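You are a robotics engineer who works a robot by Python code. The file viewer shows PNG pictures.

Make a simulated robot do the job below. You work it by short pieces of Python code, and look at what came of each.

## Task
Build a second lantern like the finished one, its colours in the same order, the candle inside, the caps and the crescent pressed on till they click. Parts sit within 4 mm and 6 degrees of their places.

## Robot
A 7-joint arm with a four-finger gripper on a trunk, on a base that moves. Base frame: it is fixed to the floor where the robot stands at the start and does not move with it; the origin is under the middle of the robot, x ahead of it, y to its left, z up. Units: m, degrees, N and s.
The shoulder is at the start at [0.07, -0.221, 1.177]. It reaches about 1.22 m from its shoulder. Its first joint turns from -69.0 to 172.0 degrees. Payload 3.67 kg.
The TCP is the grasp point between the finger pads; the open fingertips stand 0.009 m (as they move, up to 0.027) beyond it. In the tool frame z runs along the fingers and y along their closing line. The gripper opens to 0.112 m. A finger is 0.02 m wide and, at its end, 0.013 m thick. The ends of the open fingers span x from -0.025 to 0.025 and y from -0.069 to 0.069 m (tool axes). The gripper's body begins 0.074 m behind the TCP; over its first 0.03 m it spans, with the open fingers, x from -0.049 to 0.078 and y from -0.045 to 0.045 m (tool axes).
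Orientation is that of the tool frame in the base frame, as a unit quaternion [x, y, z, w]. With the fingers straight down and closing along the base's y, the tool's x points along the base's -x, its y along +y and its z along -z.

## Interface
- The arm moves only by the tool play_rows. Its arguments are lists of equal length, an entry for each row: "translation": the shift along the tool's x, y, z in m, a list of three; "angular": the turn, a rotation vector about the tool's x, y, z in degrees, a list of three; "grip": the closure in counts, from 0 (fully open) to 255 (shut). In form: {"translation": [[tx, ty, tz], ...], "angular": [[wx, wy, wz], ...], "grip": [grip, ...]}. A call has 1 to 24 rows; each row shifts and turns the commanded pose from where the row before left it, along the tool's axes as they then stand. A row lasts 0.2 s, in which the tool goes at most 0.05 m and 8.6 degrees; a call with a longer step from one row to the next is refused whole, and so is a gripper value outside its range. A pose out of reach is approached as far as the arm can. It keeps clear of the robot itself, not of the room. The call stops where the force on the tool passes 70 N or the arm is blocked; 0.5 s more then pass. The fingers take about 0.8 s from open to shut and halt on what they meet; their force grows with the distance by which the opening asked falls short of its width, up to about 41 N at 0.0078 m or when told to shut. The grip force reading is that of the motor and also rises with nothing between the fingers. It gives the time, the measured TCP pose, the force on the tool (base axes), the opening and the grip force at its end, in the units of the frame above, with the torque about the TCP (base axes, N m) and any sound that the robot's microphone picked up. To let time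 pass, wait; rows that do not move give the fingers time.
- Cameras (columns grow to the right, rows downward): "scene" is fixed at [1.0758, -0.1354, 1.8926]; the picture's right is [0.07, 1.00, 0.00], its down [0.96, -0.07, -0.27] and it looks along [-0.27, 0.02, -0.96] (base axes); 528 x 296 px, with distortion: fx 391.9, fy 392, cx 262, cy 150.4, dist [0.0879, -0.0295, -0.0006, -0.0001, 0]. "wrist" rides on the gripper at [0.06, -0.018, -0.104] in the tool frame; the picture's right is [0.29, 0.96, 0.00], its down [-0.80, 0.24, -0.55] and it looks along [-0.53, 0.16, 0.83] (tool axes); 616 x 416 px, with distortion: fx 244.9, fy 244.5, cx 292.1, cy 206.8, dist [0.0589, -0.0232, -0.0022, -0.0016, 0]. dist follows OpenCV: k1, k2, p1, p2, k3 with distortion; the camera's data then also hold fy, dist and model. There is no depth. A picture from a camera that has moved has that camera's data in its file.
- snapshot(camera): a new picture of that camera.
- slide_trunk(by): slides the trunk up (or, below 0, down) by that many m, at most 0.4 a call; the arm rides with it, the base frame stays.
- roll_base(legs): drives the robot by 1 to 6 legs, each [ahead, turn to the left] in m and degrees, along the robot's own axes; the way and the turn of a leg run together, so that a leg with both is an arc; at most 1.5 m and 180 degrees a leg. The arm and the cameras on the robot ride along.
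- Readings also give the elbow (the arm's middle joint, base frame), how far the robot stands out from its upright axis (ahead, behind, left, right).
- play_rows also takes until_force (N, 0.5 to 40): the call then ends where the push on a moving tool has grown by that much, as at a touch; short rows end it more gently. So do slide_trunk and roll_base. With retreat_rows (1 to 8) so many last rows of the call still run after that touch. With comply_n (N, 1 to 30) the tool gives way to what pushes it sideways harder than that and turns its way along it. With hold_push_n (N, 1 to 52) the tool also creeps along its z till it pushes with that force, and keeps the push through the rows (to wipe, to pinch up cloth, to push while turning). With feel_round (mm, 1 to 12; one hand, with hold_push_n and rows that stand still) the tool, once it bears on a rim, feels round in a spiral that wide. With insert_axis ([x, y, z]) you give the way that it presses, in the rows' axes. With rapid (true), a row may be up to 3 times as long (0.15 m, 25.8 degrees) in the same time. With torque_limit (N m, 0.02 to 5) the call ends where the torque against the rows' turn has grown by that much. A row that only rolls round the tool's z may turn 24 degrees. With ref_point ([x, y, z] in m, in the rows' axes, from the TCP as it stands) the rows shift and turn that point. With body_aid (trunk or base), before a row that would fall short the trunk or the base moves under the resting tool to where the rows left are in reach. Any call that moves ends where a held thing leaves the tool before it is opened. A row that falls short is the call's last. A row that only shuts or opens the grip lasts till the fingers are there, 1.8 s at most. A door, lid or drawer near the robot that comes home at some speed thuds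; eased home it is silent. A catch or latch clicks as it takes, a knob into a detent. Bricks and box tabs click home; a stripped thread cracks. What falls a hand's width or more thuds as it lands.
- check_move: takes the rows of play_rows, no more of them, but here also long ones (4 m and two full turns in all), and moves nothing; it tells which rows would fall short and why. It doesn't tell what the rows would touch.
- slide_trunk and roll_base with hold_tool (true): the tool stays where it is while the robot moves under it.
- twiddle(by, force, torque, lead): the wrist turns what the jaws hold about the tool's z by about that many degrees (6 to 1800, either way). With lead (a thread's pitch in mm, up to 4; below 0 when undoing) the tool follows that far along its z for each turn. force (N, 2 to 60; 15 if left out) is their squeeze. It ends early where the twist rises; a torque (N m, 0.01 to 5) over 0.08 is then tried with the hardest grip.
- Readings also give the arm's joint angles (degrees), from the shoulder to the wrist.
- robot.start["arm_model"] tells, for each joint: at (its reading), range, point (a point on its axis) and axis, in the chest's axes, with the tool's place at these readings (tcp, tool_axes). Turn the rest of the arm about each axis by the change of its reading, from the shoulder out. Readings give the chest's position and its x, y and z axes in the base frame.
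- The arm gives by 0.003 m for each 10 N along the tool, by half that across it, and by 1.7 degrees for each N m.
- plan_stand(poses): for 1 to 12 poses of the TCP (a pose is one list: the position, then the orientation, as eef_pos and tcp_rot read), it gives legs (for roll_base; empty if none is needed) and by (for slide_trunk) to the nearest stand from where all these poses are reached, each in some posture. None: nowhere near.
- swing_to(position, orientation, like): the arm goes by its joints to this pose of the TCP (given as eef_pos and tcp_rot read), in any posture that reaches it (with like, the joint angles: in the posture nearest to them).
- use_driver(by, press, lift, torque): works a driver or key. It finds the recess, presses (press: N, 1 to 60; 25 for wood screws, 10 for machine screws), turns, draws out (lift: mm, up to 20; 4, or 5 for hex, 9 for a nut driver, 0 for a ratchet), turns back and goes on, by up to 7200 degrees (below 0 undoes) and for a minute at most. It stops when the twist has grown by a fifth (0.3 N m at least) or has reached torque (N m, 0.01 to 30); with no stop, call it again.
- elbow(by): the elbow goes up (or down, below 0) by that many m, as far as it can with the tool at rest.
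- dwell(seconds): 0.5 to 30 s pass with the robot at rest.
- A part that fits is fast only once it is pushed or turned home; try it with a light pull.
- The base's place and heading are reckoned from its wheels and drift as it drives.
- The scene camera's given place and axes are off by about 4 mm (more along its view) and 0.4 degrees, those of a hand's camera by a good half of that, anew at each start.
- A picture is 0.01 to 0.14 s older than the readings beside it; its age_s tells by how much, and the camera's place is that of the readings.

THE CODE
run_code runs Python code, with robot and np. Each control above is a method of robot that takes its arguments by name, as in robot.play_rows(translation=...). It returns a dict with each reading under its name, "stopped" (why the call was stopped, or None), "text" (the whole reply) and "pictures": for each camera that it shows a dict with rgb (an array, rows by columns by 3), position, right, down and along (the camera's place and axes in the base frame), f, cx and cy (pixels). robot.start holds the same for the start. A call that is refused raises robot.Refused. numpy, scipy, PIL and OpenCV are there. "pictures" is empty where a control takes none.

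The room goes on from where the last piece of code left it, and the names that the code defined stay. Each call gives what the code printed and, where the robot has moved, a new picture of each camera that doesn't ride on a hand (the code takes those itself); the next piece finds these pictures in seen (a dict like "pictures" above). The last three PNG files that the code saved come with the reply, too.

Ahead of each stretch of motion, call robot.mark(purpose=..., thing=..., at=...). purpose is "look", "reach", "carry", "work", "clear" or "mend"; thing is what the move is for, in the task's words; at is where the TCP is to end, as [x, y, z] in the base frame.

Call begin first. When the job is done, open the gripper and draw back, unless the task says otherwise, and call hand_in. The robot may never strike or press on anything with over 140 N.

Request:
begin()

```text
The code runs in /workdir/runs/start0.
time_s: 0.0
eef_pos: [0.7273, -0.4968, 1.1285]
tcp_rot: [0.0, 1.0, 0.0, 0.0]
force: [1.5, -0.3, 0.4]
ft_torque: [-0.03, 0.01, 0.02]
grip_width: 0.112
grasp_force: 0.0
joint angles: [149.1, 7.6, -23.7, 94.6, 7.3, -54.4, -28.4]
elbow: [0.3622, -0.3058, 1.5991]
trunk travel left (down, up): [-0.625, 0.215]
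robot x, y, heading: [-0.0004, -0.0041, -0.0]
stands out: [0.794, 0.28, 0.3, 0.576]
chest position: [0.0004, -0.0003, 1.1769]
chest axes: [[1.0, 0.0, -0.0002], [0.0, 1.0, 0.0004], [0.0002, -0.0004, 1.0]]
at 0 s; pictures: scene
```

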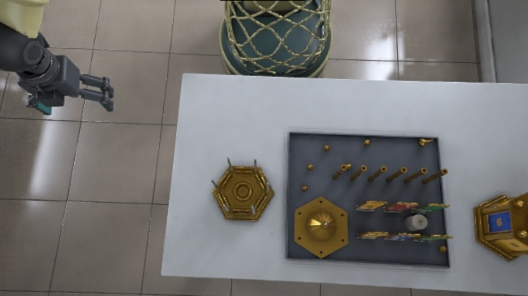

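```python
import numpy as np, cv2
from PIL import Image
s=robot.start
print({k:v for k,v in s.items() if k not in('pictures',)})
for k,p in s['pictures'].items():
    print(k,{a:b for a,b in p.items() if a!='rgb'})
im=s['pictures']['scene']['rgb']
Image.fromarray(im).resize((528*3,296*3),Image.LANCZOS).save('s0.png')
Image.fromarray(im[115:285,200:528]).resize((328*5,170*5),Image.BICUBIC).save('s1.png')
w=robot.snapshot(camera='wrist')
print(w['text'])
p=w['pictures']['wrist'];print({a:b for a,b in p.items() if a!='rgb'})
Image.fromarray(p['rgb']).save('w0.png')
```

```text
{'stopped': None, 'text': 'time_s: 0.0\neef_pos: [0.7273, -0.4968, 1.1285]\ntcp_rot: [0.0, 1.0, 0.0, 0.0]\nforce: [1.5, -0.3, 0.4]\nft_torque: [-0.03, 0.01, 0.02]\ngrip_width: 0.112\ngrasp_force: 0.0\njoint angles: [149.1, 7.6, -23.7, 94.6, 7.3, -54.4, -28.4]\nelbow: [0.3622, -0.3058, 1.5991]\ntrunk travel left (down, up): [-0.625, 0.215]\nrobot x, y, heading: [-0.0004, -0.0041, -0.0]\nstands out: [0.794, 0.28, 0.3, 0.576]\nchest position: [0.0004, -0.0003, 1.1769]\nchest axes: [[1.0, 0.0, -0.0002], [0.0, 1.0, 0.0004], [0.0002, -0.0004, 1.0]]', 'time_s': 0.0, 'eef_pos': [0.7273, -0.4968, 1.1285], 'tcp_rot': [0.0, 1.0, 0.0, 0.0], 'force': [1.5, -0.3, 0.4], 'ft_torque': [-0.03, 0.01, 0.02], 'grip_width': 0.112, 'grasp_force': 0.0, 'joint angles': [149.1, 7.6, -23.7, 94.6, 7.3, -54.4, -28.4], 'elbow': [0.3622, -0.3058, 1.5991], 'trunk travel left (down, up)': [-0.625, 0.215], 'robot x, y, heading': [-0.0004, -0.0041, -0.0], 'stands out': [0.794, 0.28, 0.3, 0.576], 'chest position': [0.0004, -0.0003, 1.1769], 'chest axes': [[1.0, 0.0, -0.0002], [0.0, 1.0, 0.0004], [0.0002, -0.0004, 1.0]], 'arm_model': {'at': [149.08, 7.62, -23.74, 94.56, 7.26, -54.4, -28.43], 'range': [[-66.0, 170.0], [-23.0, 147.0], [-147.0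, 147.0], [2.0, 144.0], [-164.0, 164.0], [-115.0, 115.0], [-172.0, 172.0]], 'point': [[0.0698, -0.1357, 0.0002], [0.0698, -0.221, 0.0002], [0.1492, -0.2416, 0.1329], [0.3623, -0.3043, 0.4236], [0.4929, -0.3698, 0.3637], [0.7263, -0.4963, 0.1738], [0.7263, -0.4963, 0.1188]], 'axis': [[0.0, -1.0, 0.0004], [0.858, -0.0002, -0.5137], [0.5092, -0.1322, 0.8504], [0.4078, 0.9073, -0.1031], [0.7151, -0.3875, -0.5818], [-0.4763, -0.8793, 0.0003], [0.0002, -0.0004, -1.0]], 'slides': [False, False, False, False, False, False, False], 'tcp': [0.7263, -0.4964, -0.0477], 'tool_axes': [[-1.0, 0.0003, -0.0002], [0.0003, 1.0, -0.0004], [0.0002, -0.0004, -1.0]]}}
scene {'position': array([ 1.0758, -0.1354,  1.8926]), 'right': array([0.0692, 0.9976, 0.    ]), 'down': array([ 0.961 , -0.0667, -0.2682]), 'along': array([-0.2676,  0.0186, -0.9633]), 'f': 391.9, 'cx': 262.0, 'cy': 150.4, 'fy': 392.0, 'dist': array([ 0.0879, -0.0295, -0.0006, -0.0001,  0.    ]), 'model': 'radial', 'age_s': 0.028}
wrist {'position': array([ 0.6657, -0.5153,  1.2329]), 'right': array([-2.874e-01,  9.579e-01,  7.000e-04]), 'down': array([0.7987, 0.2392, 0.552 ]), 'along': array([ 0.5287,  0.1592, -0.8338]), 'f': 244.9, 'cx': 292.1, 'cy': 206.8, 'fy': 244.5, 'dist': array([ 0.0589, -0.0232, -0.0022, -0.0016,  0.    ]), 'model': 'radial', 'age_s': 0.02}
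taken
{'position': array([ 0.6657, -0.5153,  1.2329]), 'right': array([-2.874e-01,  9.579e-01,  7.000e-04]), 'down': array([0.7987, 0.2392, 0.552 ]), 'along': array([ 0.5287,  0.1592, -0.8338]), 'f': 244.9, 'cx': 292.1, 'cy': 206.8, 'fy': 244.5, 'dist': array([ 0.0589, -0.0232, -0.0022, -0.0016,  0.    ]), 'model': 'radial', 'age_s': 0.02}
at 0 s; pictures: s0.png, s1.png, w0.png
```

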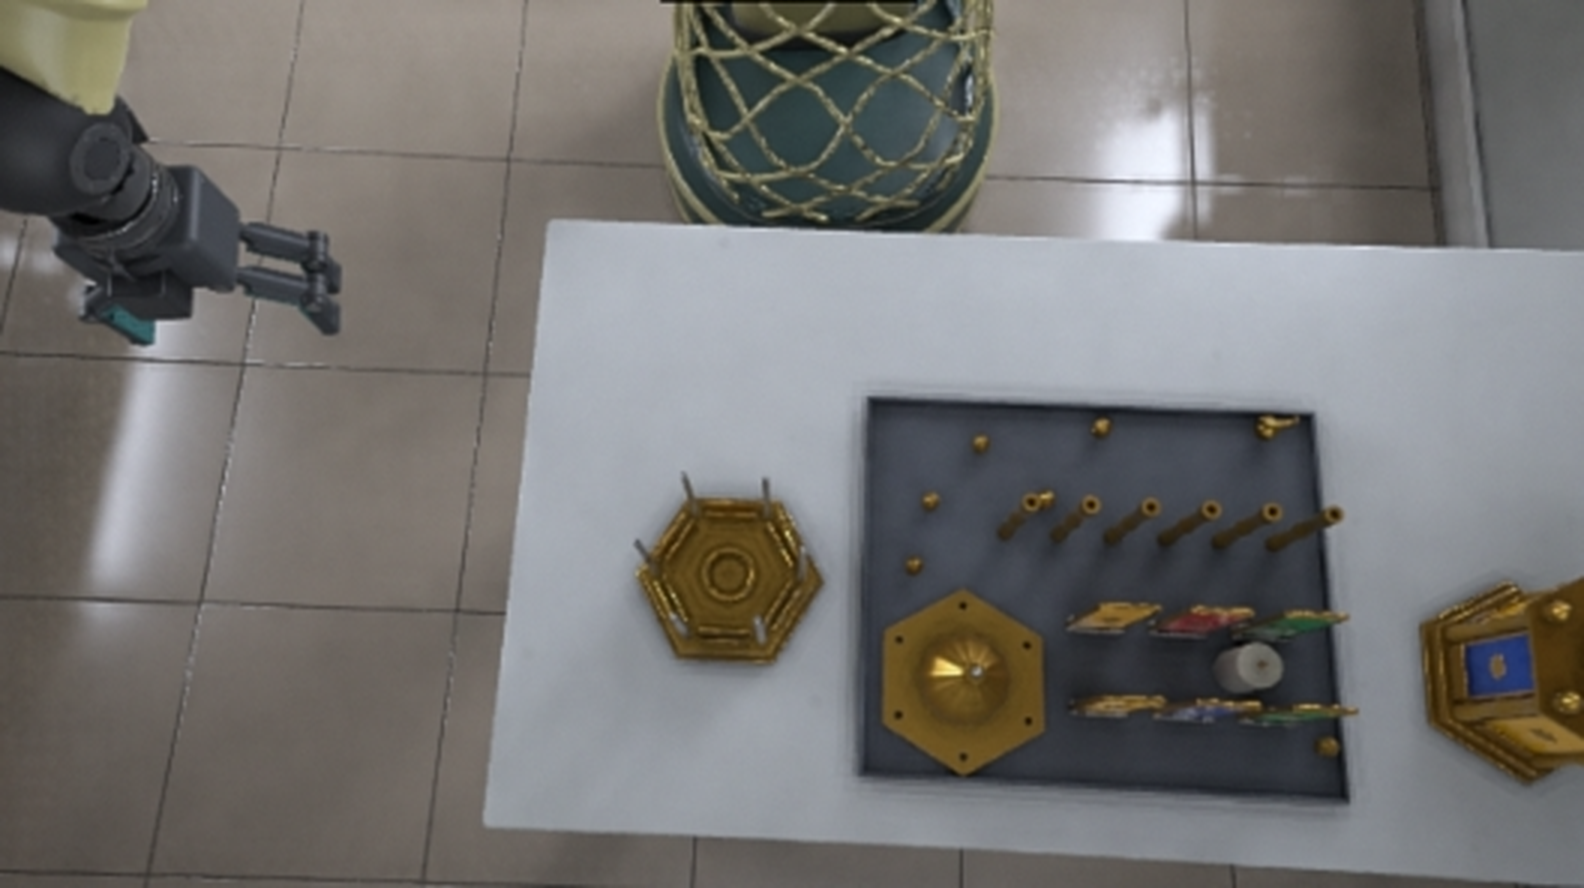

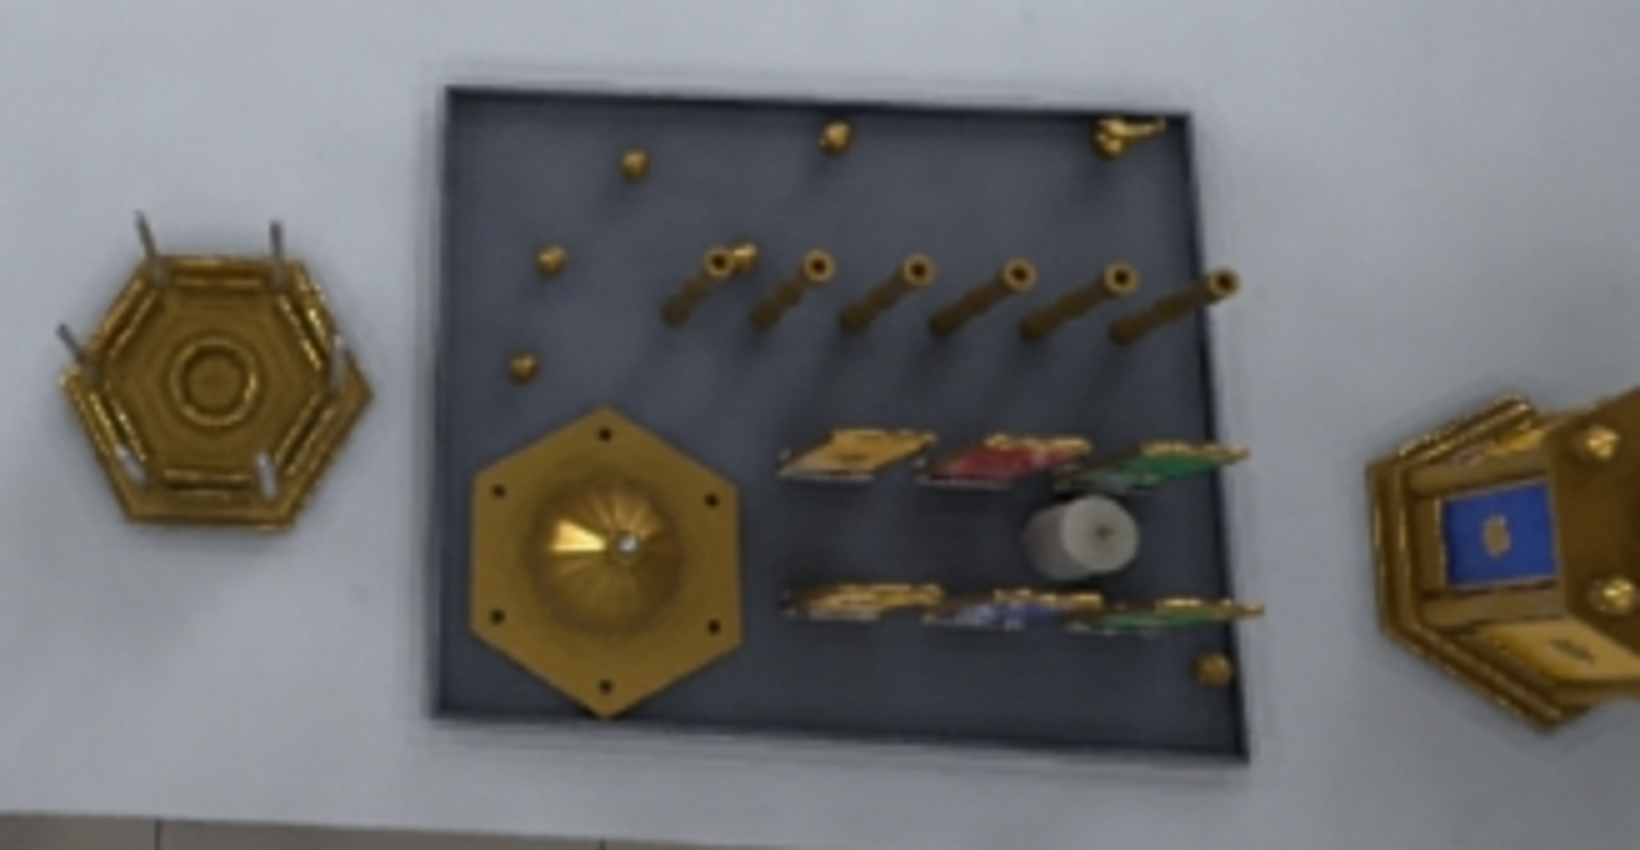

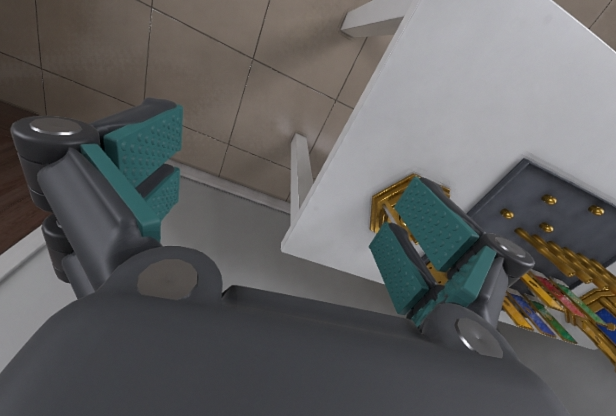

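```python
from scipy.spatial.transform import Rotation as Rot
from scipy.optimize import least_squares
np.set_printoptions(precision=4,suppress=True,linewidth=160)
def KD(p): return np.array([[p['f'],0,p['cx']],[0,p['fy'],p['cy']],[0,0,1.]]),np.array(p['dist'],float)
def camR(p):
    M=np.array([p['right'],p['down'],p['along']],float).T
    U,_,Vt=np.linalg.svd(M); return U@Vt
def ray(p,uv):
    K,D=KD(p)
    n=cv2.undistortPointsIter(np.array(uv,float).reshape(-1,1,2),K,D,None,None,(cv2.TERM_CRITERIA_COUNT|cv2.TERM_CRITERIA_EPS,50,1e-10)).reshape(-1,2)
    d=np.c_[n,np.ones(len(n))]@camR(p).T
    return d/np.linalg.norm(d,axis=1,keepdims=True)
def onz(p,uv,z):
    d=ray(p,uv);o=np.array(p['position']);t=(z-o[2])/d[:,2]
    return (o+d*t[:,None]).squeeze()
def proj(p,X):
    K,D=KD(p);X=np.array(X,float).reshape(-1,3)
    c=(X-p['position'])@camR(p)
    return cv2.projectPoints(c,np.zeros(3),np.zeros(3),K,D)[0].reshape(-1,2).squeeze()
def tri(obs):
    A=np.zeros((3,3));b=np.zeros(3)
    for p,uv in obs:
        d=ray(p,uv)[0];M=np.eye(3)-np.outer(d,d);A+=M;b+=M@p['position']
    X=np.linalg.solve(A,b)
    return X,[np.round(proj(p,X)-uv,1) for p,uv in obs]
def crop(p,x0,y0,x1,y1,k,name,pts=None,grid=10,gain=1.0):
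    im=p['rgb'] if isinstance(p,dict) else p
    c=im[y0:y1,x0:x1]
    c=cv2.resize(c,None,fx=k,fy=k,interpolation=cv2.INTER_CUBIC)
    if gain!=1.0: c=(255*(c/255.)**(1/gain)).astype(np.uint8)
    c=np.ascontiguousarray(c)
    if grid:
        for x in range((x0//grid+1)*grid,x1,grid):
            X=int((x-x0+.5)*k);cv2.line(c,(X,0),(X,8),(255,0,0),1)
            if x%(2*grid)==0: cv2.putText(c,str(x),(X-12,20),0,.4,(255,0,0),1)
        for y in range((y0//grid+1)*grid,y1,grid):
            Y=int((y-y0+.5)*k);cv2.line(c,(0,Y),(8,Y),(255,0,0),1)
            if y%(2*grid)==0: cv2.putText(c,str(y),(10,Y+4),0,.4,(255,0,0),1)
    if pts is not None:
        for u,v in np.array(pts).reshape(-1,2):
            cv2.circle(c,(int(round((u-x0+.5)*k)),int(round((v-y0+.5)*k))),2,(255,0,255),-1)
    Image.fromarray(c).save(name)
S0=s['pictures']['scene'];W0=p
# average several scene frames for lower grain
fr=[robot.snapshot(camera='scene')['pictures']['scene']['rgb'].astype(float) for i in range(6)]
print([np.abs(f-fr[0]).mean() for f in fr])
S0=dict(S0);S0['rgb']=np.mean(fr,0).round().astype(np.uint8)
print(tri([(S0,(161.5,275)),(W0,(281,250))]))
print(tri([(S0,(288.5,132)),(W0,(525,157))]))
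crop(W0,440,130,616,380,5,'a.png')
crop(S0,440,170,528,280,9,'b.png',gain=1.3)
crop(S0,200,145,290,235,11,'c.png',gain=1.3)
```

```text
[np.float64(0.0), np.float64(0.8017975361725361), np.float64(0.8023136773136773), np.float64(0.7998033544908545), np.float64(0.8013347153972153), np.float64(0.8004858551733551)]
(array([ 1.0951, -0.4124,  0.7673]), [array([-1.2,  0.7]), array([ 1.3, -0.4])])
(array([ 0.7162, -0.0316,  0.7773]), [array([-0.2,  0.6]), array([ 1.2, -0.5])])
at 0 s; pictures: a.png, b.png, c.png
```

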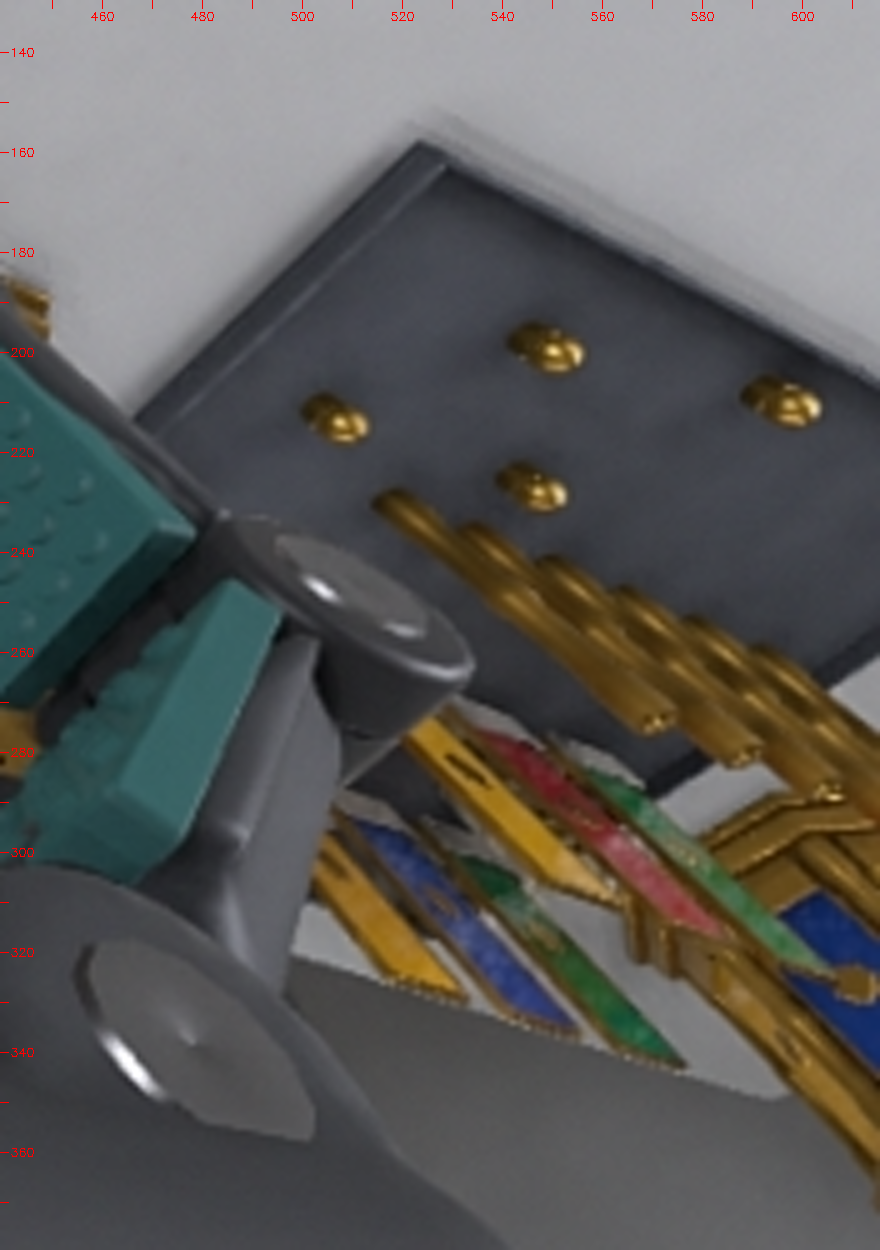

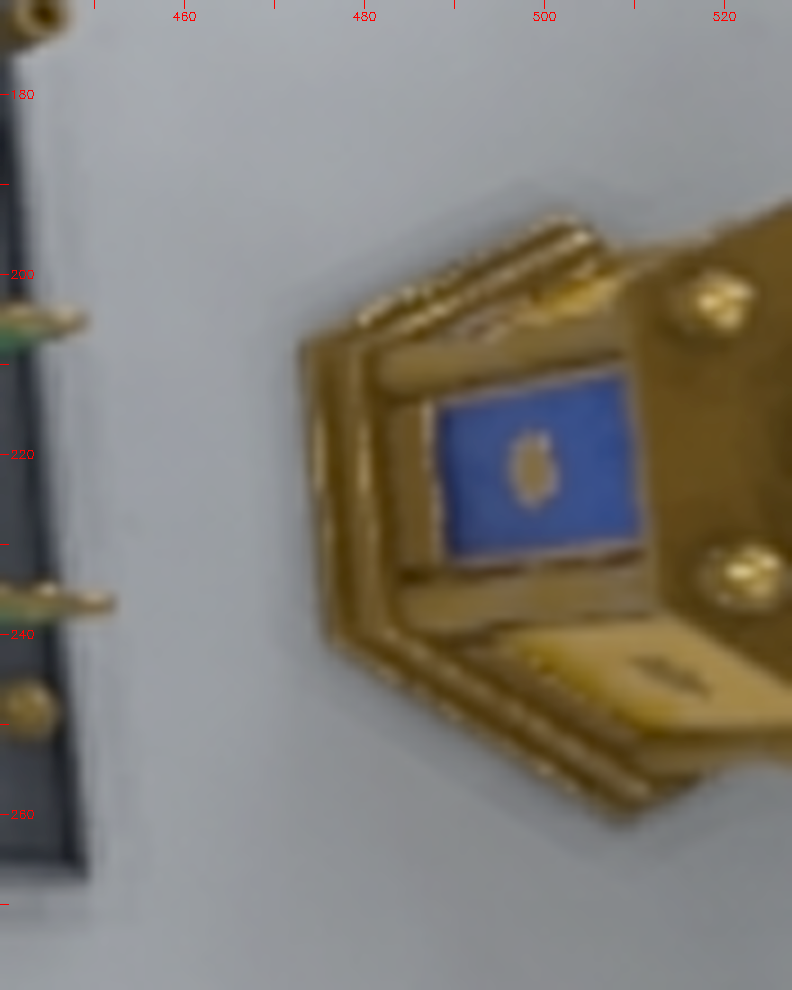

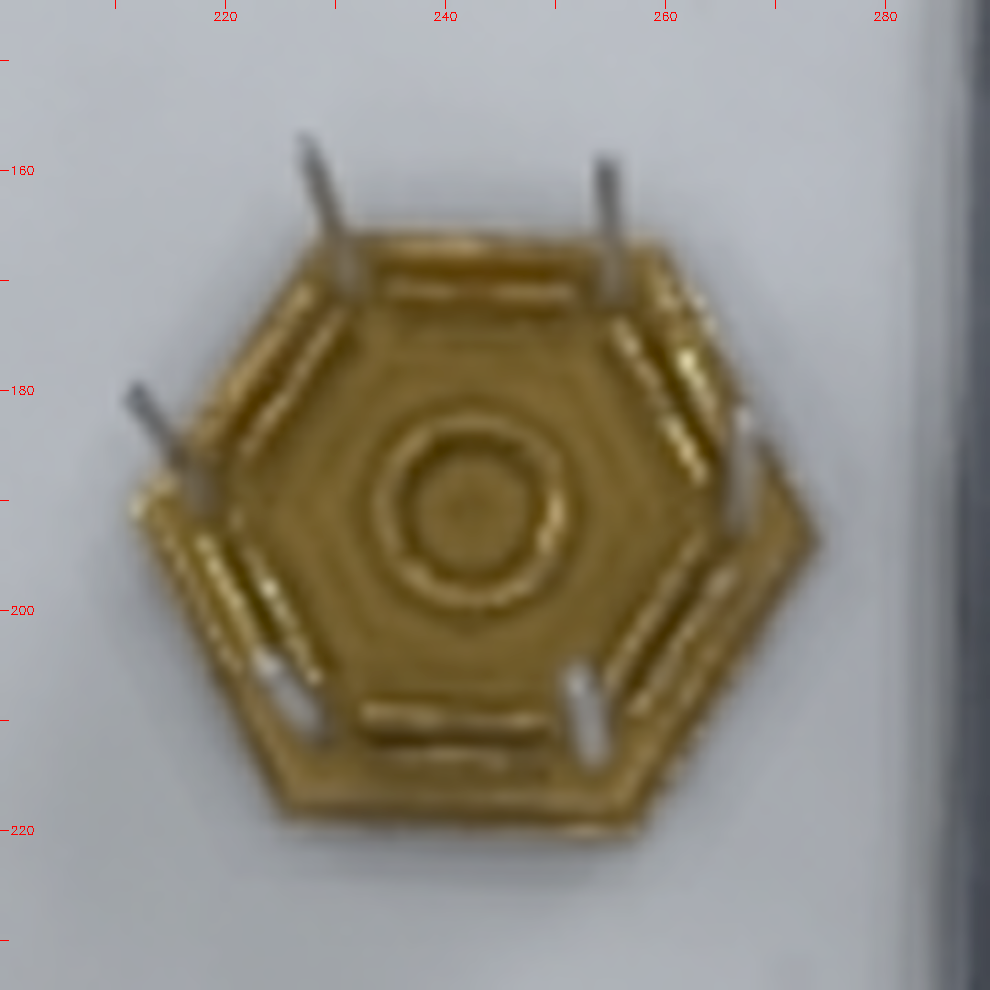

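```python
zt=0.765
print('base',onz(S0,(242.3,191),zt+.015))
print('pins bottom',onz(S0,[(231.5,171),(255.3,171.8),(266.6,192.5),(253.5,213.5),(229,211.5),(218.3,190.5)],zt+.015))
for h in (0.1,0.12,0.14): print(h,'pins top',onz(S0,[(227.3,157.3),(254.6,159),(267,182.3),(252,205.5),(223.7,205),(211.7,180)],zt+h).mean(0))
print('table',onz(S0,[(182.7,73.7),(161.5,275),(527,84),(440,291)],zt))
print('tray',onz(S0,[(288.5,132),(438,137),(449.5,267),(286,258)],zt+.012))
print('caps',onz(S0,[(326.5,147.5),(310,166.7),(304.5,188),(367,142),(348,166),(442,248.5),(422,142.5)],zt+.012))
print('tubes',onz(S0,[(335,177.5),(352.5,178.5),(370.5,179),(388.5,180),(406.5,180.5),(424.5,181.3)],zt+.004))
print(tri([(S0,(343.6,167.4)),(W0,(570.5,274))]),tri([(S0,(363.4,168.2)),(W0,(588,281))]),tri([(S0,(383.6,169)),(W0,(605,288))]))
print('roof',onz(S0,[(320.8,201.7),(342.3,215),(342.8,240.3),(321,252.3),(299.3,238.2),(299.6,213)],zt+.01))
print('candle',onz(S0,(420,221.7),zt+.06))
print('model',onz(S0,[(473,207.5),(476,240),(508.5,261),(503,193.5)],zt+.005))
crop(S0,345,190,455,260,13,'a.png',gain=1.4)
crop(S0,300,130,455,195,10,'b.png',gain=1.4)
print(robot.plan_stand(poses=[[0.88,-0.2,0.95,0,1,0,0],[0.95,0.35,0.85,0,1,0,0],[0.72,0.3,0.8,0,1,0,0],[1.03,0.35,0.8,0,1,0,0]])['text'])
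```

```text
base [ 0.8831 -0.1785  0.78  ]
pins bottom [[ 0.8225 -0.2065  0.78  ]
 [ 0.8297 -0.1378  0.78  ]
 [ 0.8923 -0.1095  0.78  ]
 [ 0.949  -0.1506  0.78  ]
 [ 0.9386 -0.2191  0.78  ]
 [ 0.8769 -0.2469  0.78  ]]
0.1 pins top [ 0.8712 -0.1815  0.865 ]
0.12 pins top [ 0.8752 -0.1806  0.885 ]
0.14 pins top [ 0.8791 -0.1797  0.905 ]
table [[ 0.4964 -0.3444  0.765 ]
 [ 1.0935 -0.4097  0.765 ]
 [ 0.6104  0.7009  0.765 ]
 [ 1.1822  0.3312  0.765 ]]
tray [[ 0.7144 -0.0308  0.777 ]
 [ 0.7611  0.4044  0.777 ]
 [ 1.1232  0.3633  0.777 ]
 [ 1.0745 -0.0696  0.777 ]]
caps [[0.7703 0.0768 0.777 ]
 [0.8248 0.0224 0.777 ]
 [0.8862 0.0002 0.777 ]
 [0.7618 0.1974 0.777 ]
 [0.8303 0.1326 0.777 ]
 [1.0751 0.3537 0.777 ]
 [0.7745 0.3558 0.777 ]]
tubes [[0.8601 0.0926 0.769 ]
 [0.8664 0.1426 0.769 ]
 [0.8713 0.194  0.769 ]
 [0.8776 0.2448 0.769 ]
 [0.8824 0.2954 0.769 ]
 [0.888  0.3455 0.769 ]]
(array([0.8646, 0.0876, 0.9114]), [array([-0.3,  0.7]), array([ 1.5, -0.3])]) (array([0.8702, 0.1373, 0.9118]), [array([-0.3,  0.8]), array([ 1.5, -0.3])]) (array([0.8759, 0.1873, 0.9131]), [array([-0.3,  0.7]), array([ 1.4, -0.2])])
roof [[ 0.9282  0.0427  0.775 ]
 [ 0.9693  0.0986  0.775 ]
 [ 1.038   0.091   0.775 ]
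 [ 1.0659  0.0275  0.775 ]
 [ 1.0247 -0.0281  0.775 ]
 [ 0.9559 -0.0205  0.775 ]]
candle [1.0042 0.2897 0.825 ]
model [[0.9702 0.4631 0.77  ]
 [1.0578 0.4514 0.77  ]
 [1.1162 0.5229 0.77  ]
 [0.9364 0.5527 0.77  ]]
legs: [[0.0, 26.6], [0.3354, 0.0], [0.0, -26.6]]
by: 0.0
at 0 s; pictures: scene, a.png, b.png
```

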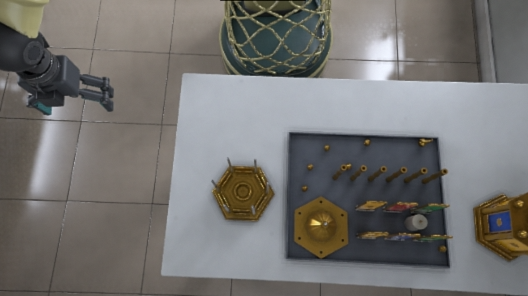

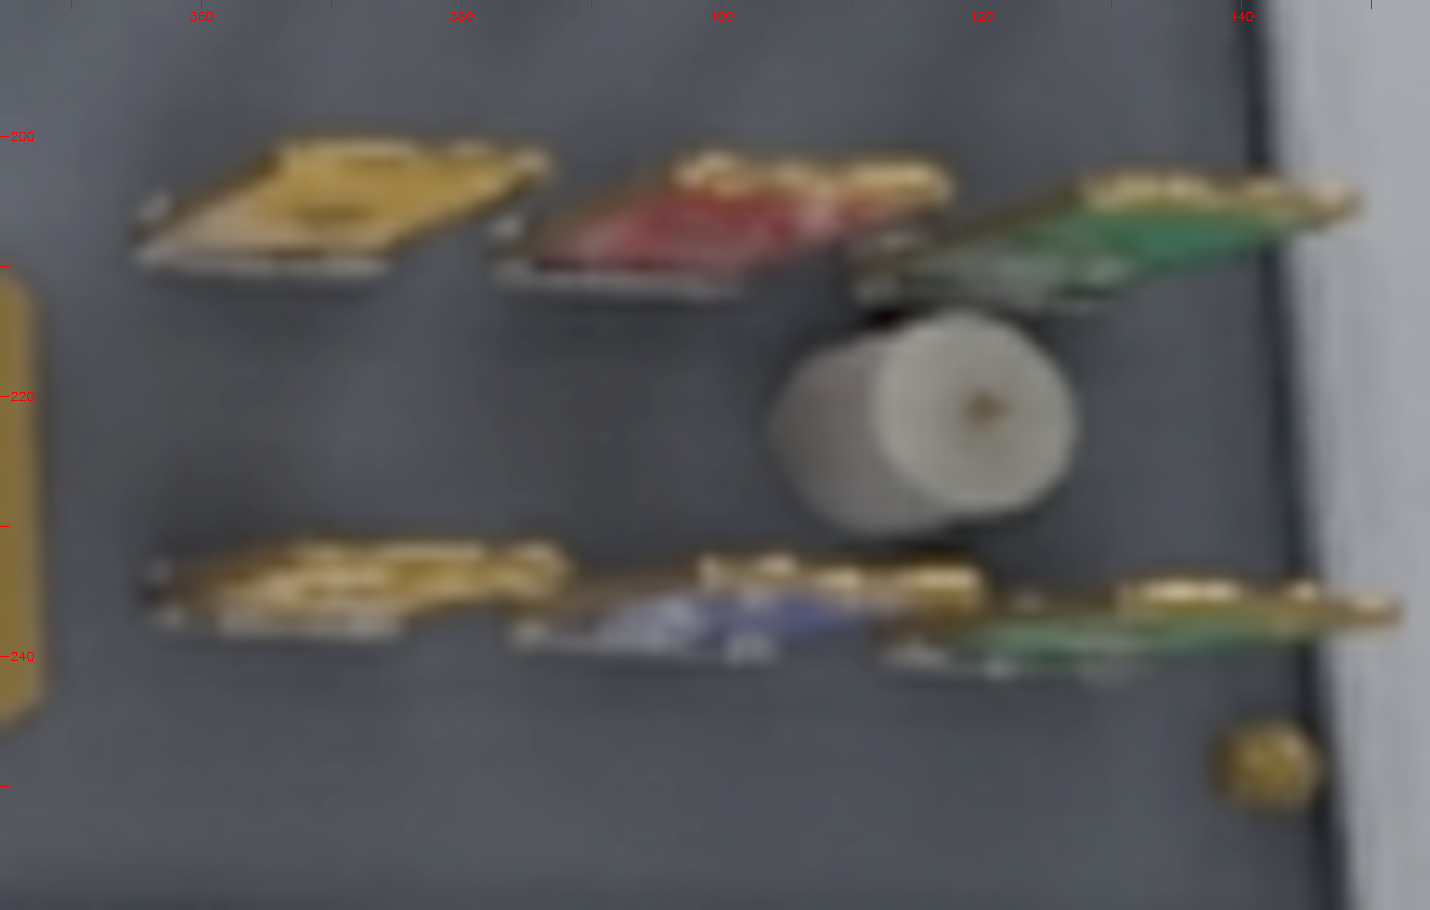

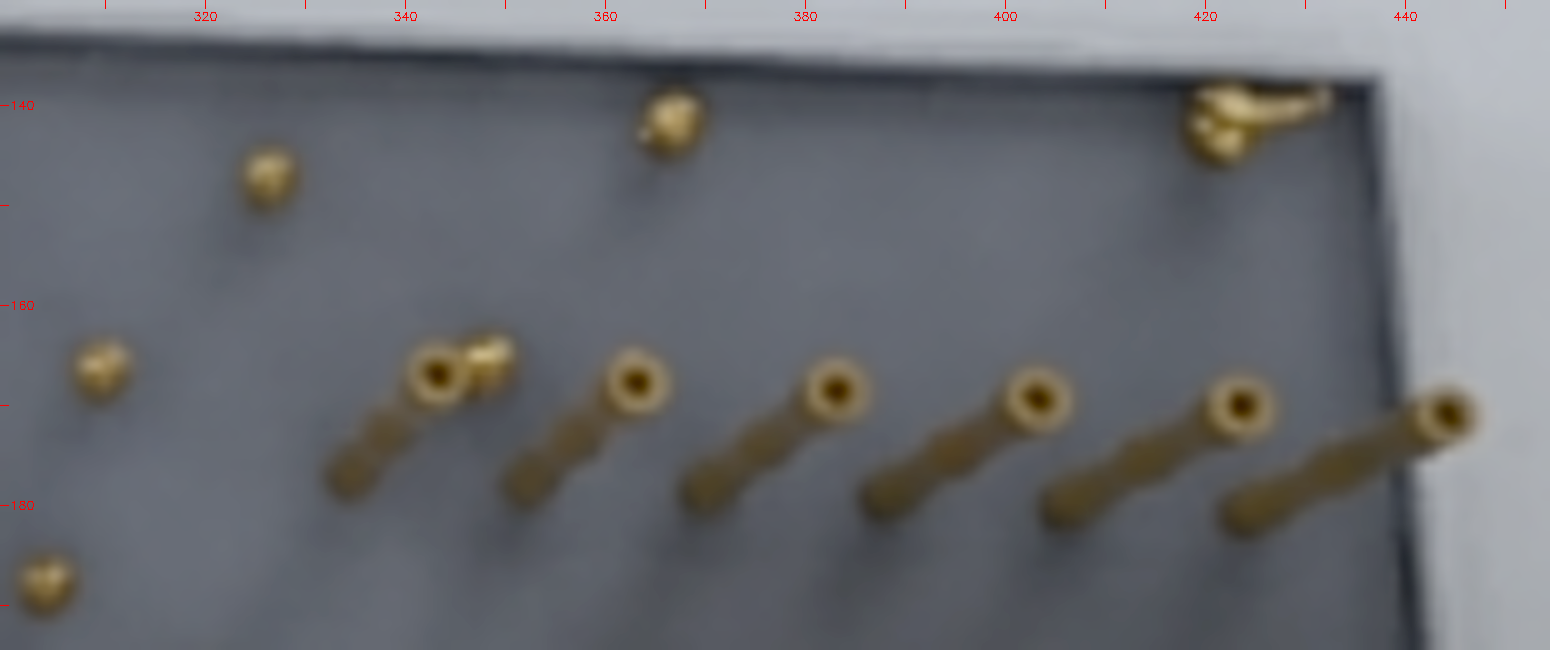

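```python
from scipy.spatial.transform import Slerp
R0=Rot.from_quat([0,1,0,0])
def Rz(a): return Rot.from_euler('z',a,degrees=True)
def down(yaw): return Rz(yaw)*R0      # yaw 0: camera on the -x side looking +x, closing along y
def torows(p0,r0,poses):
    T=[];A=[]
    for p,r in poses:
        T.append(r0.inv().apply(np.array(p)-p0).tolist());A.append((r0.inv()*r).as_rotvec(degrees=True).tolist())
        p0=np.array(p,float);r0=r
    return T,A
last=s
def cur(): return np.array(last['eef_pos']),Rot.from_quat(last['tcp_rot'])
def check(poses):
    T,A=torows(*cur(),poses)
    return robot.check_move(translation=T,angular=A,grip=[0]*len(T))['text']
def inv_stand(st,p,yaw):
    x,y,h=st
    return Rz(-h).apply(np.array(p)-[x,y,0]),down(yaw-h)
st=(0.165,0.045,30)
tg=[((0.83,0.66,1.1),-30),((1.0,0.29,1.0),0),((1.075,0.354,0.78),0),((0.775,0.356,0.78),0),((0.77,0.077,0.78),0),((0.883,-0.18,1.12),0),((0.883,-0.18,0.83),0)]
print(check([inv_stand(st,p,y) for p,y in tg]))
tg=[((1.05,0.31,0.9),84),((1.05,0.31,1.1),84),((0.82,-0.2,1.1),24),((0.82,-0.2,0.9),24),((0.82,-0.2,0.9),144),((0.82,-0.2,1.1),144)]
print(check([inv_stand(st,p,y) for p,y in tg]))
tg=[((1.05,0.31,0.9),-96),((1.05,0.31,1.1),-96),((0.82,-0.2,1.1),-36),((0.82,-0.2,0.9),-36),((0.82,-0.2,0.9),-156),((0.82,-0.2,1.1),-156)]
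print(check([inv_stand(st,p,y) for p,y in tg]))
print(onz(S0,[(474,0),(479,80),(219,40),(333,40)],0.0),onz(S0,[(219,40),(333,40)],0.15))
```

```text
every row is in reach
every row is in reach
every row is in reach
[[-0.2138  1.1061  0.    ]
 [ 0.2531  1.0397 -0.    ]
 [-0.0822 -0.2874  0.    ]
 [-0.0386  0.3251 -0.    ]] [[ 0.0096 -0.2754  0.15  ]
 [ 0.0497  0.2886  0.15  ]]
at 0 s; pictures: scene
```

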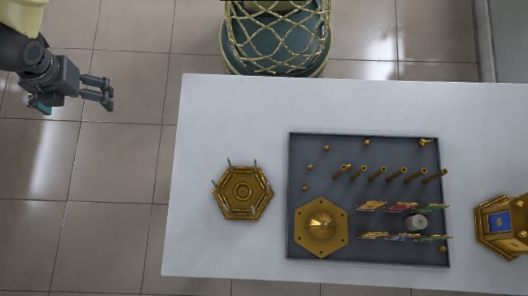

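```python
import pickle,time
PICS=[]
def upd(r):
    global last
    if 'eef_pos' in r: last=r
    return r
def show(r):
    rv=(Rot.from_quat(r['tcp_rot'])*R0.inv()).as_euler('xyz',degrees=True)
    extra=[l for l in r['text'].split('\n') if not l.split(':')[0] in ('time_s','eef_pos','tcp_rot','force','ft_torque','grip_width','grasp_force','joint angles','elbow','trunk travel left (down, up)','robot x, y, heading','stands out','chest position','chest axes')]
    print('t',r['time_s'],'p',r['eef_pos'],'rpy',np.round(rv,2),'F',r['force'],'T',r['ft_torque'],'w',r['grip_width'],'gf',r['grasp_force'],'stop',r['stopped'],extra)
def snap(name=None,n=3,cam='wrist'):
    fr=[]
    for i in range(n+1):
        p=robot.snapshot(camera=cam)['pictures'][cam];fr.append(p['rgb'].astype(float))
    p=dict(p);p['rgb']=np.mean(fr[1:],0).round().astype(np.uint8)
    p['tcp']=np.array(last['eef_pos']);p['q']=np.array(last['tcp_rot']);p['w']=last['grip_width'];p['cam']=cam
    PICS.append(p);print('pic',len(PICS)-1)
    if name: crop(p,0,0,p['rgb'].shape[1],p['rgb'].shape[0],2.5,name,grid=20)
    return p
robot.mark(purpose='reach',thing='the parts in the tray',at=[1.04,-0.023,1.128])
r=upd(robot.roll_base(legs=[[0.17,30]]))
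print(r['text'])
W1=snap('a.png')
```

```text
time_s: 1.9
eef_pos: [1.0432, -0.023, 1.1298]
tcp_rot: [-0.259, 0.966, 0.0, 0.0]
force: [-0.6, 0.3, 0.2]
ft_torque: [0.05, -0.01, 0.0]
grip_width: 0.112
grasp_force: 0.0
joint angles: [149.1, 7.6, -23.8, 94.5, 7.2, -54.5, -28.4]
elbow: [0.6342, -0.0367, 1.6006]
trunk travel left (down, up): [-0.625, 0.215]
robot x, y, heading: [0.1656, 0.0424, 30.1]
stands out: [0.793, 0.28, 0.3, 0.577]
chest position: [0.1662, 0.0428, 1.1764]
chest axes: [[0.8657, 0.5005, 0.001], [-0.5005, 0.8657, 0.001], [-0.0004, -0.0014, 1.0]]
pic 0
at 2 s; pictures: scene, a.png
```

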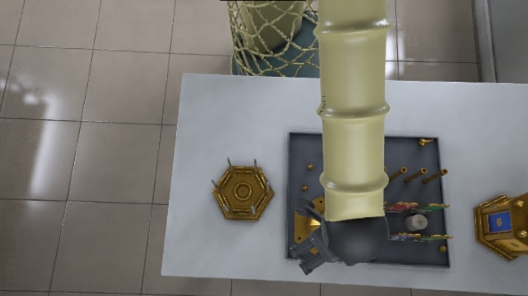

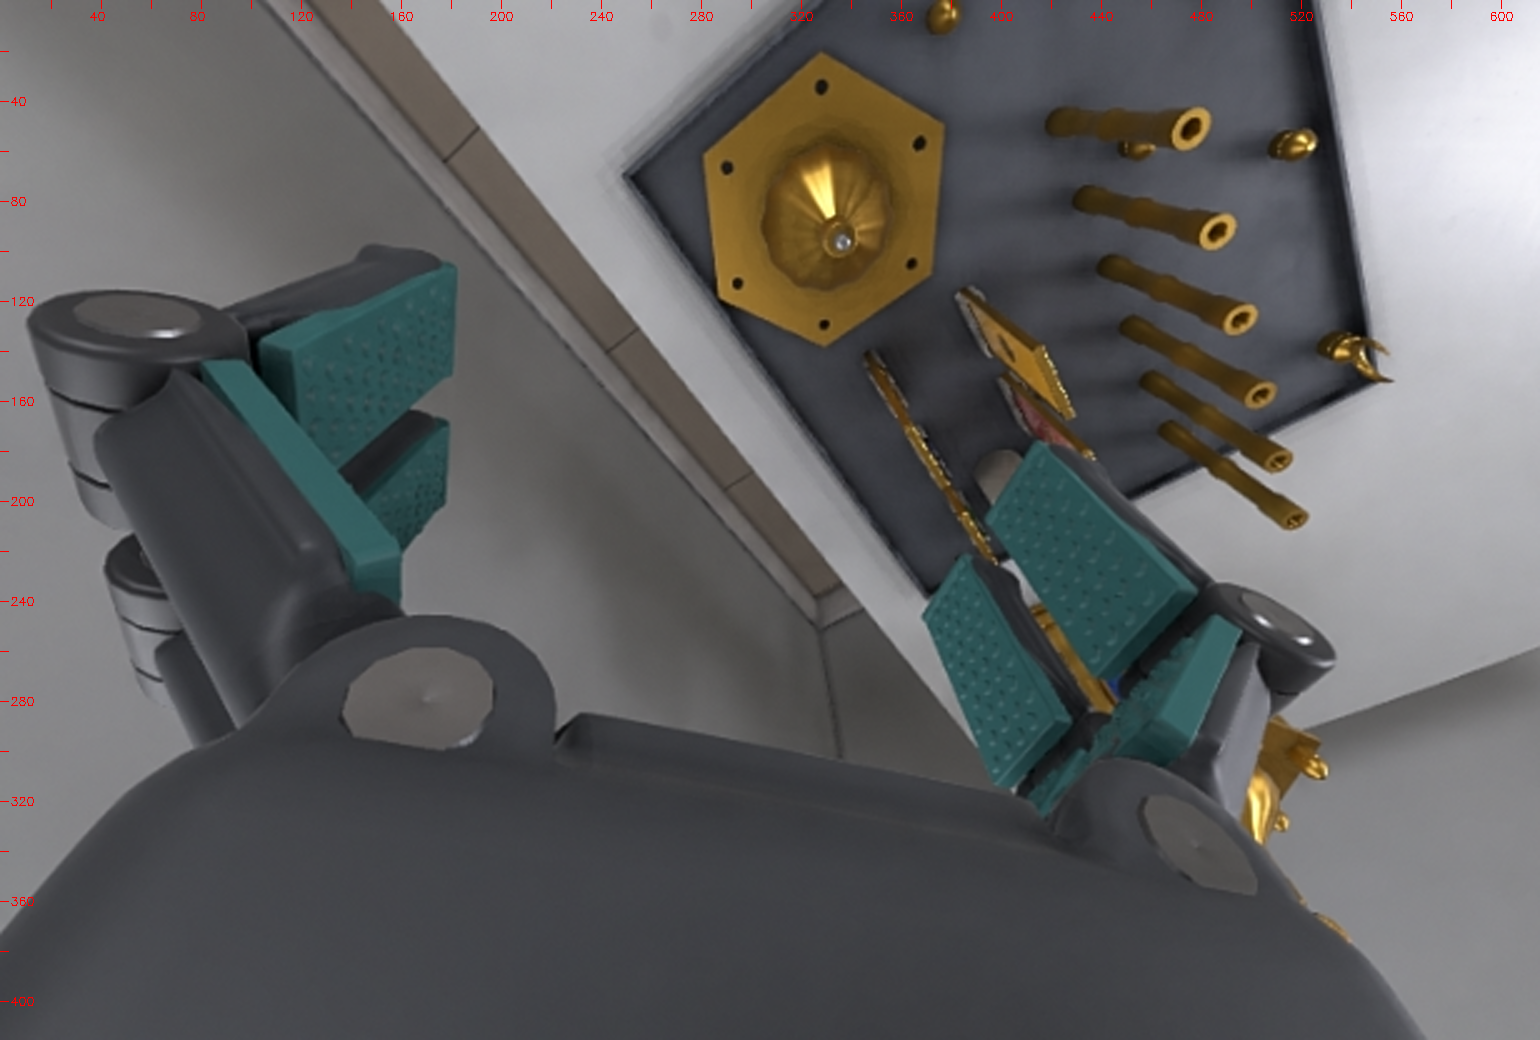

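```python
from scipy.interpolate import PchipInterpolator
GRIP=0
def yaw_of(r): 
    return (r*R0.inv()).as_euler('zyx',degrees=True)[0]
def plan(way,v=0.042,w=7.5,ramp=2.5,start=None,rad=0.03,nmin=2):
    """way: list of (pos, Rot or None). Corners are rounded by rad; the turn is spread between the given orientations."""
    p0,r0=start or cur()
    P=[p0]+[np.array(x[0],float) for x in way]
    # dense polyline with rounded corners
    pts=[P[0]];key=[0]
    for i in range(1,len(P)):
        if i<len(P)-1:
            a=P[i]-P[i-1];b=P[i+1]-P[i];la=np.linalg.norm(a);lb=np.linalg.norm(b)
            rr=way[i-1][2] if len(way[i-1])>2 else rad
            ra=min(rr,la*(0.5 if i>1 else 1));rb=min(rr,lb*(0.5 if i<len(P)-2 else 1))
            A=P[i]-a/max(la,1e-9)*ra;B=P[i]+b/max(lb,1e-9)*rb
            pts+=list(np.linspace(pts[-1],A,30)[1:])
            for k,t in enumerate(np.linspace(0,1,21)[1:]):
                pts.append((1-t)**2*A+2*t*(1-t)*P[i]+t*t*B)
                if k==9:key.append(len(pts)-1)
        else:
            pts+=list(np.linspace(pts[-1],P[i],30)[1:]);key.append(len(pts)-1)
    pts=np.array(pts);sl=np.r_[0,np.cumsum(np.linalg.norm(np.diff(pts,axis=0),axis=1)+1e-7)]
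    ks=[0.];kr=[r0]
    for i,x in enumerate(way):
        if x[1] is not None: ks.append(sl[key[i+1]]);kr.append(x[1])
    if ks[-1]<sl[-1]: ks.append(sl[-1]);kr.append(kr[-1])
    sp=Slerp(ks,Rot.concatenate(kr));rs=sp(np.clip(sl,0,ks[-1]))
    da=np.degrees((rs[:-1].inv()*rs[1:]).magnitude())
    u=np.r_[0,np.cumsum(np.maximum(np.diff(sl)/v,da/w))]
    N=max(nmin,int(np.ceil(u[-1]+ramp)))
    rp=min(ramp,N/2);t=np.linspace(0,N,N*20+1);vel=np.minimum(1,np.minimum(t,N-t)/max(rp,1e-6));c=np.r_[0,np.cumsum((vel[1:]+vel[:-1])/2)];c=c/c[-1]*u[-1]
    ss=np.interp(c[20::20],u,sl)
    return [(np.array([np.interp(x,sl,pts[:,j]) for j in range(3)]),sp(min(x,ks[-1]))) for x in ss]
def play(poses,grip=None,**kw):
    global GRIP
    if grip is None: g=[GRIP]*len(poses)
    elif np.isscalar(grip): g=[int(grip)]*len(poses)
    else: g=[int(x) for x in grip]
    T,A=torows(*cur(),poses)
    n=len(T);k=int(np.ceil(n/24));r=None
    for idx in np.array_split(np.arange(n),k):
        r=upd(robot.play_rows(translation=[T[i] for i in idx],angular=[A[i] for i in idx],grip=[g[i] for i in idx],**kw))
        GRIP=g[idx[-1]]
        if r['stopped']: break
    show(r);return r
ps=plan([((0.86,0.36,1.125),None,0.2),((0.865,0.67,1.04),down(-52))])
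print(len(ps),check(ps))
robot.mark(purpose='look',thing='the finished lantern',at=[0.865,0.67,1.04])
r=play(ps)
print(r['joint angles'],r['chest position'])
W2=snap('a.png')
```

```text
21 every row is in reach
t 6.6 p [0.8674, 0.6686, 1.0389] rpy [  0.     0.   -52.21] F [0.2, 0.6, -0.6] T [-0.01, -0.01, -0.01] w 0.112 gf 0.0 stop None ["joints allow a turn about the tool's z of: [60.0, -300.0]"]
[118.4, -18.1, 24.0, 46.7, -13.7, -71.4, 113.6] [0.166, 0.0453, 1.1775]
pic 1
at 7 s; pictures: scene, a.png
```

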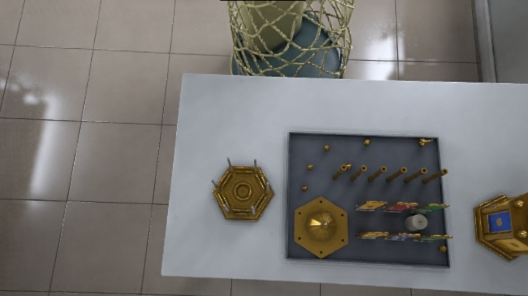

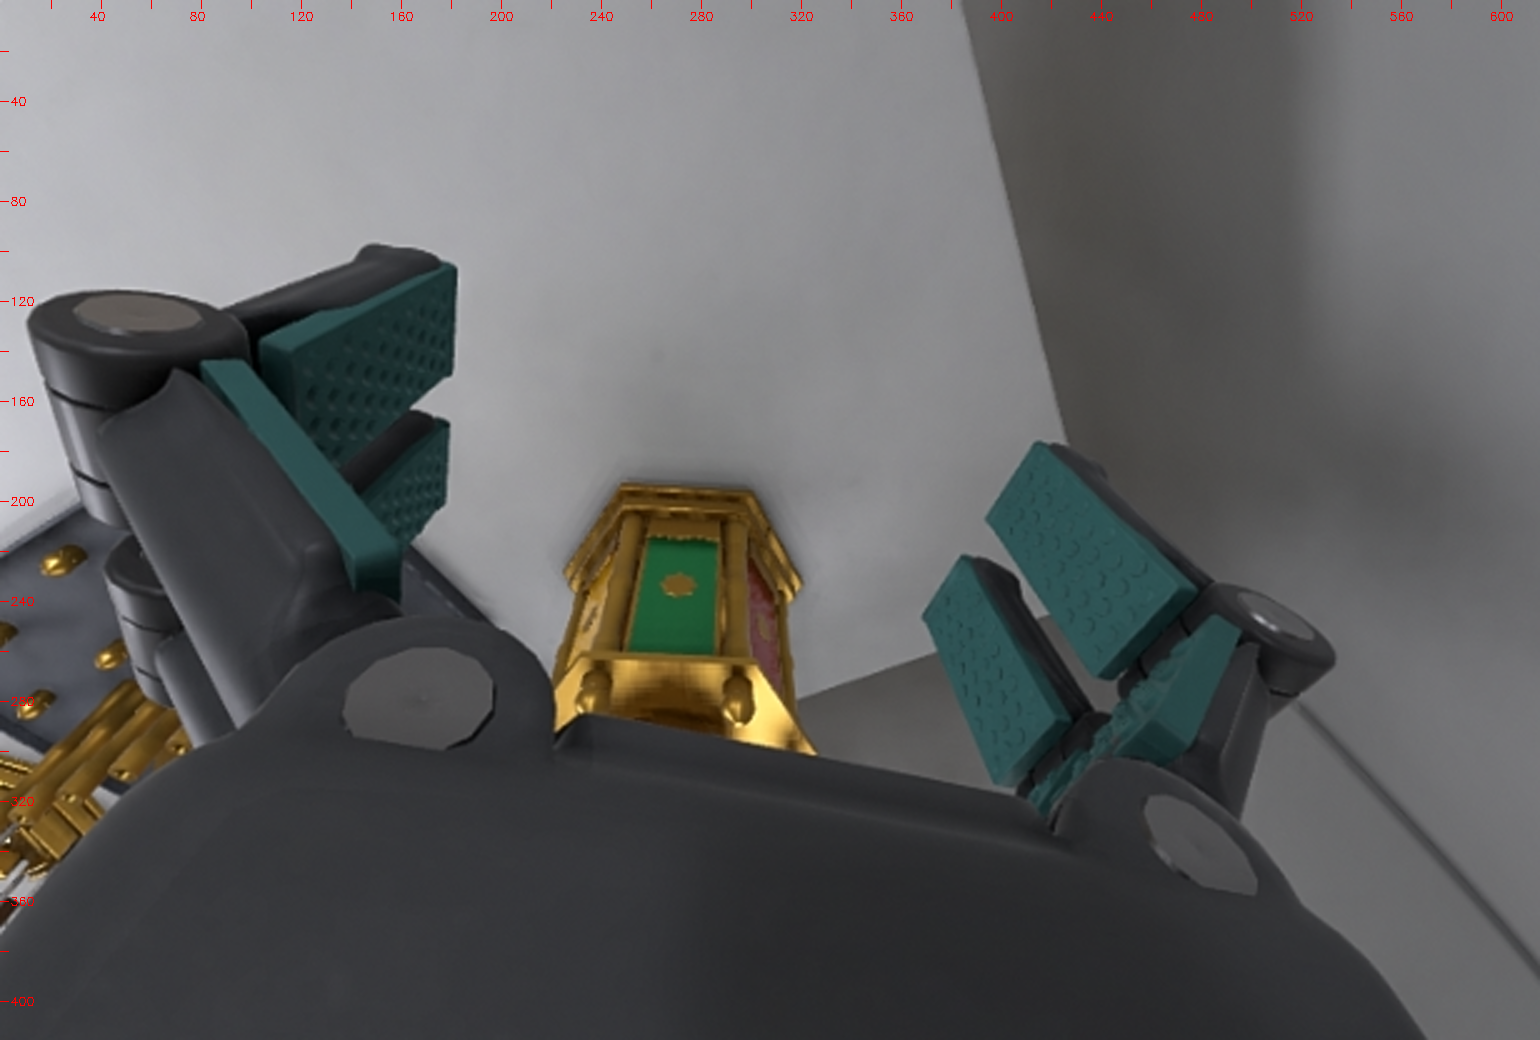

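```python
crop(W2,210,180,340,310,9,'a.png',gain=1.2)
crop(W1,330,100,460,240,8,'b.png',gain=1.3)
crop(W1,400,20,570,220,6,'c.png',gain=1.3)
for a,b in [((343.3,166.8),(476,51)),((363.3,167.7),(486.3,91.7)),((383.2,168.6),(495.5,126.5)),((403.3,169.3),(503.5,157)),((423.7,170),(510.5,183.5)),((444.3,171),(517,207))]:
    print(tri([(S0,a),(W1,b)]))
for a,b in [((320.8,201.7),(367,56.5)),((342.3,215),(364,104.5)),((342.8,240.3),(329,129)),((321,252.3),(294.5,112.5)),((299.3,238.2),(290,66.5)),((299.6,213),(328,34))]:
    print(tri([(S0,a),(W1,b)]))
print(tri([(S0,(325.3,223.7)),(W1,(336.5,96))]))
```

```text
(array([0.8511, 0.0927, 0.879 ]), [array([-1.2, -1. ]), array([-1.7,  4. ])])
(array([0.8573, 0.1463, 0.8778]), [array([-0.7, -0.9]), array([-1.6,  2.3])])
(array([0.865 , 0.1971, 0.882 ]), [array([-0.3, -0.6]), array([-1.1,  1.1])])
(array([0.8725, 0.2472, 0.8865]), [array([-0. , -0.1]), array([-0.2,  0.1])])
(array([0.8796, 0.2976, 0.8894]), [array([0.1, 0.3]), array([ 0.6, -0.4])])
(array([0.887 , 0.347 , 0.8929]), [array([0.2, 0.6]), array([ 1.1, -0.6])])
(array([0.8895, 0.0849, 0.5029]), [array([-0.4, -0.8]), array([-0.7,  1.3])])
(array([0.9608, 0.1225, 0.6568]), [array([-0.2,  0.9]), array([ 1.3, -0.6])])
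(array([1.0411, 0.0962, 0.721 ]), [array([-1.8,  1.9]), array([3.6, 0.5])])
(array([1.0673, 0.0192, 0.7682]), [array([-3.3,  0.8]), array([4. , 3.5])])
(array([ 1.0247, -0.0431,  0.8491]), [array([-3.1, -1.2]), array([2.1, 7. ])])
(array([ 1.0027, -0.0695,  1.2402]), [array([-0.9, -1.9]), array([ 110.9, -225.6])])
(array([0.9931, 0.0467, 0.7586]), [array([-1.3,  1.6]), array([3.3, 0.2])])
at 7 s; pictures: a.png, b.png, c.png
```

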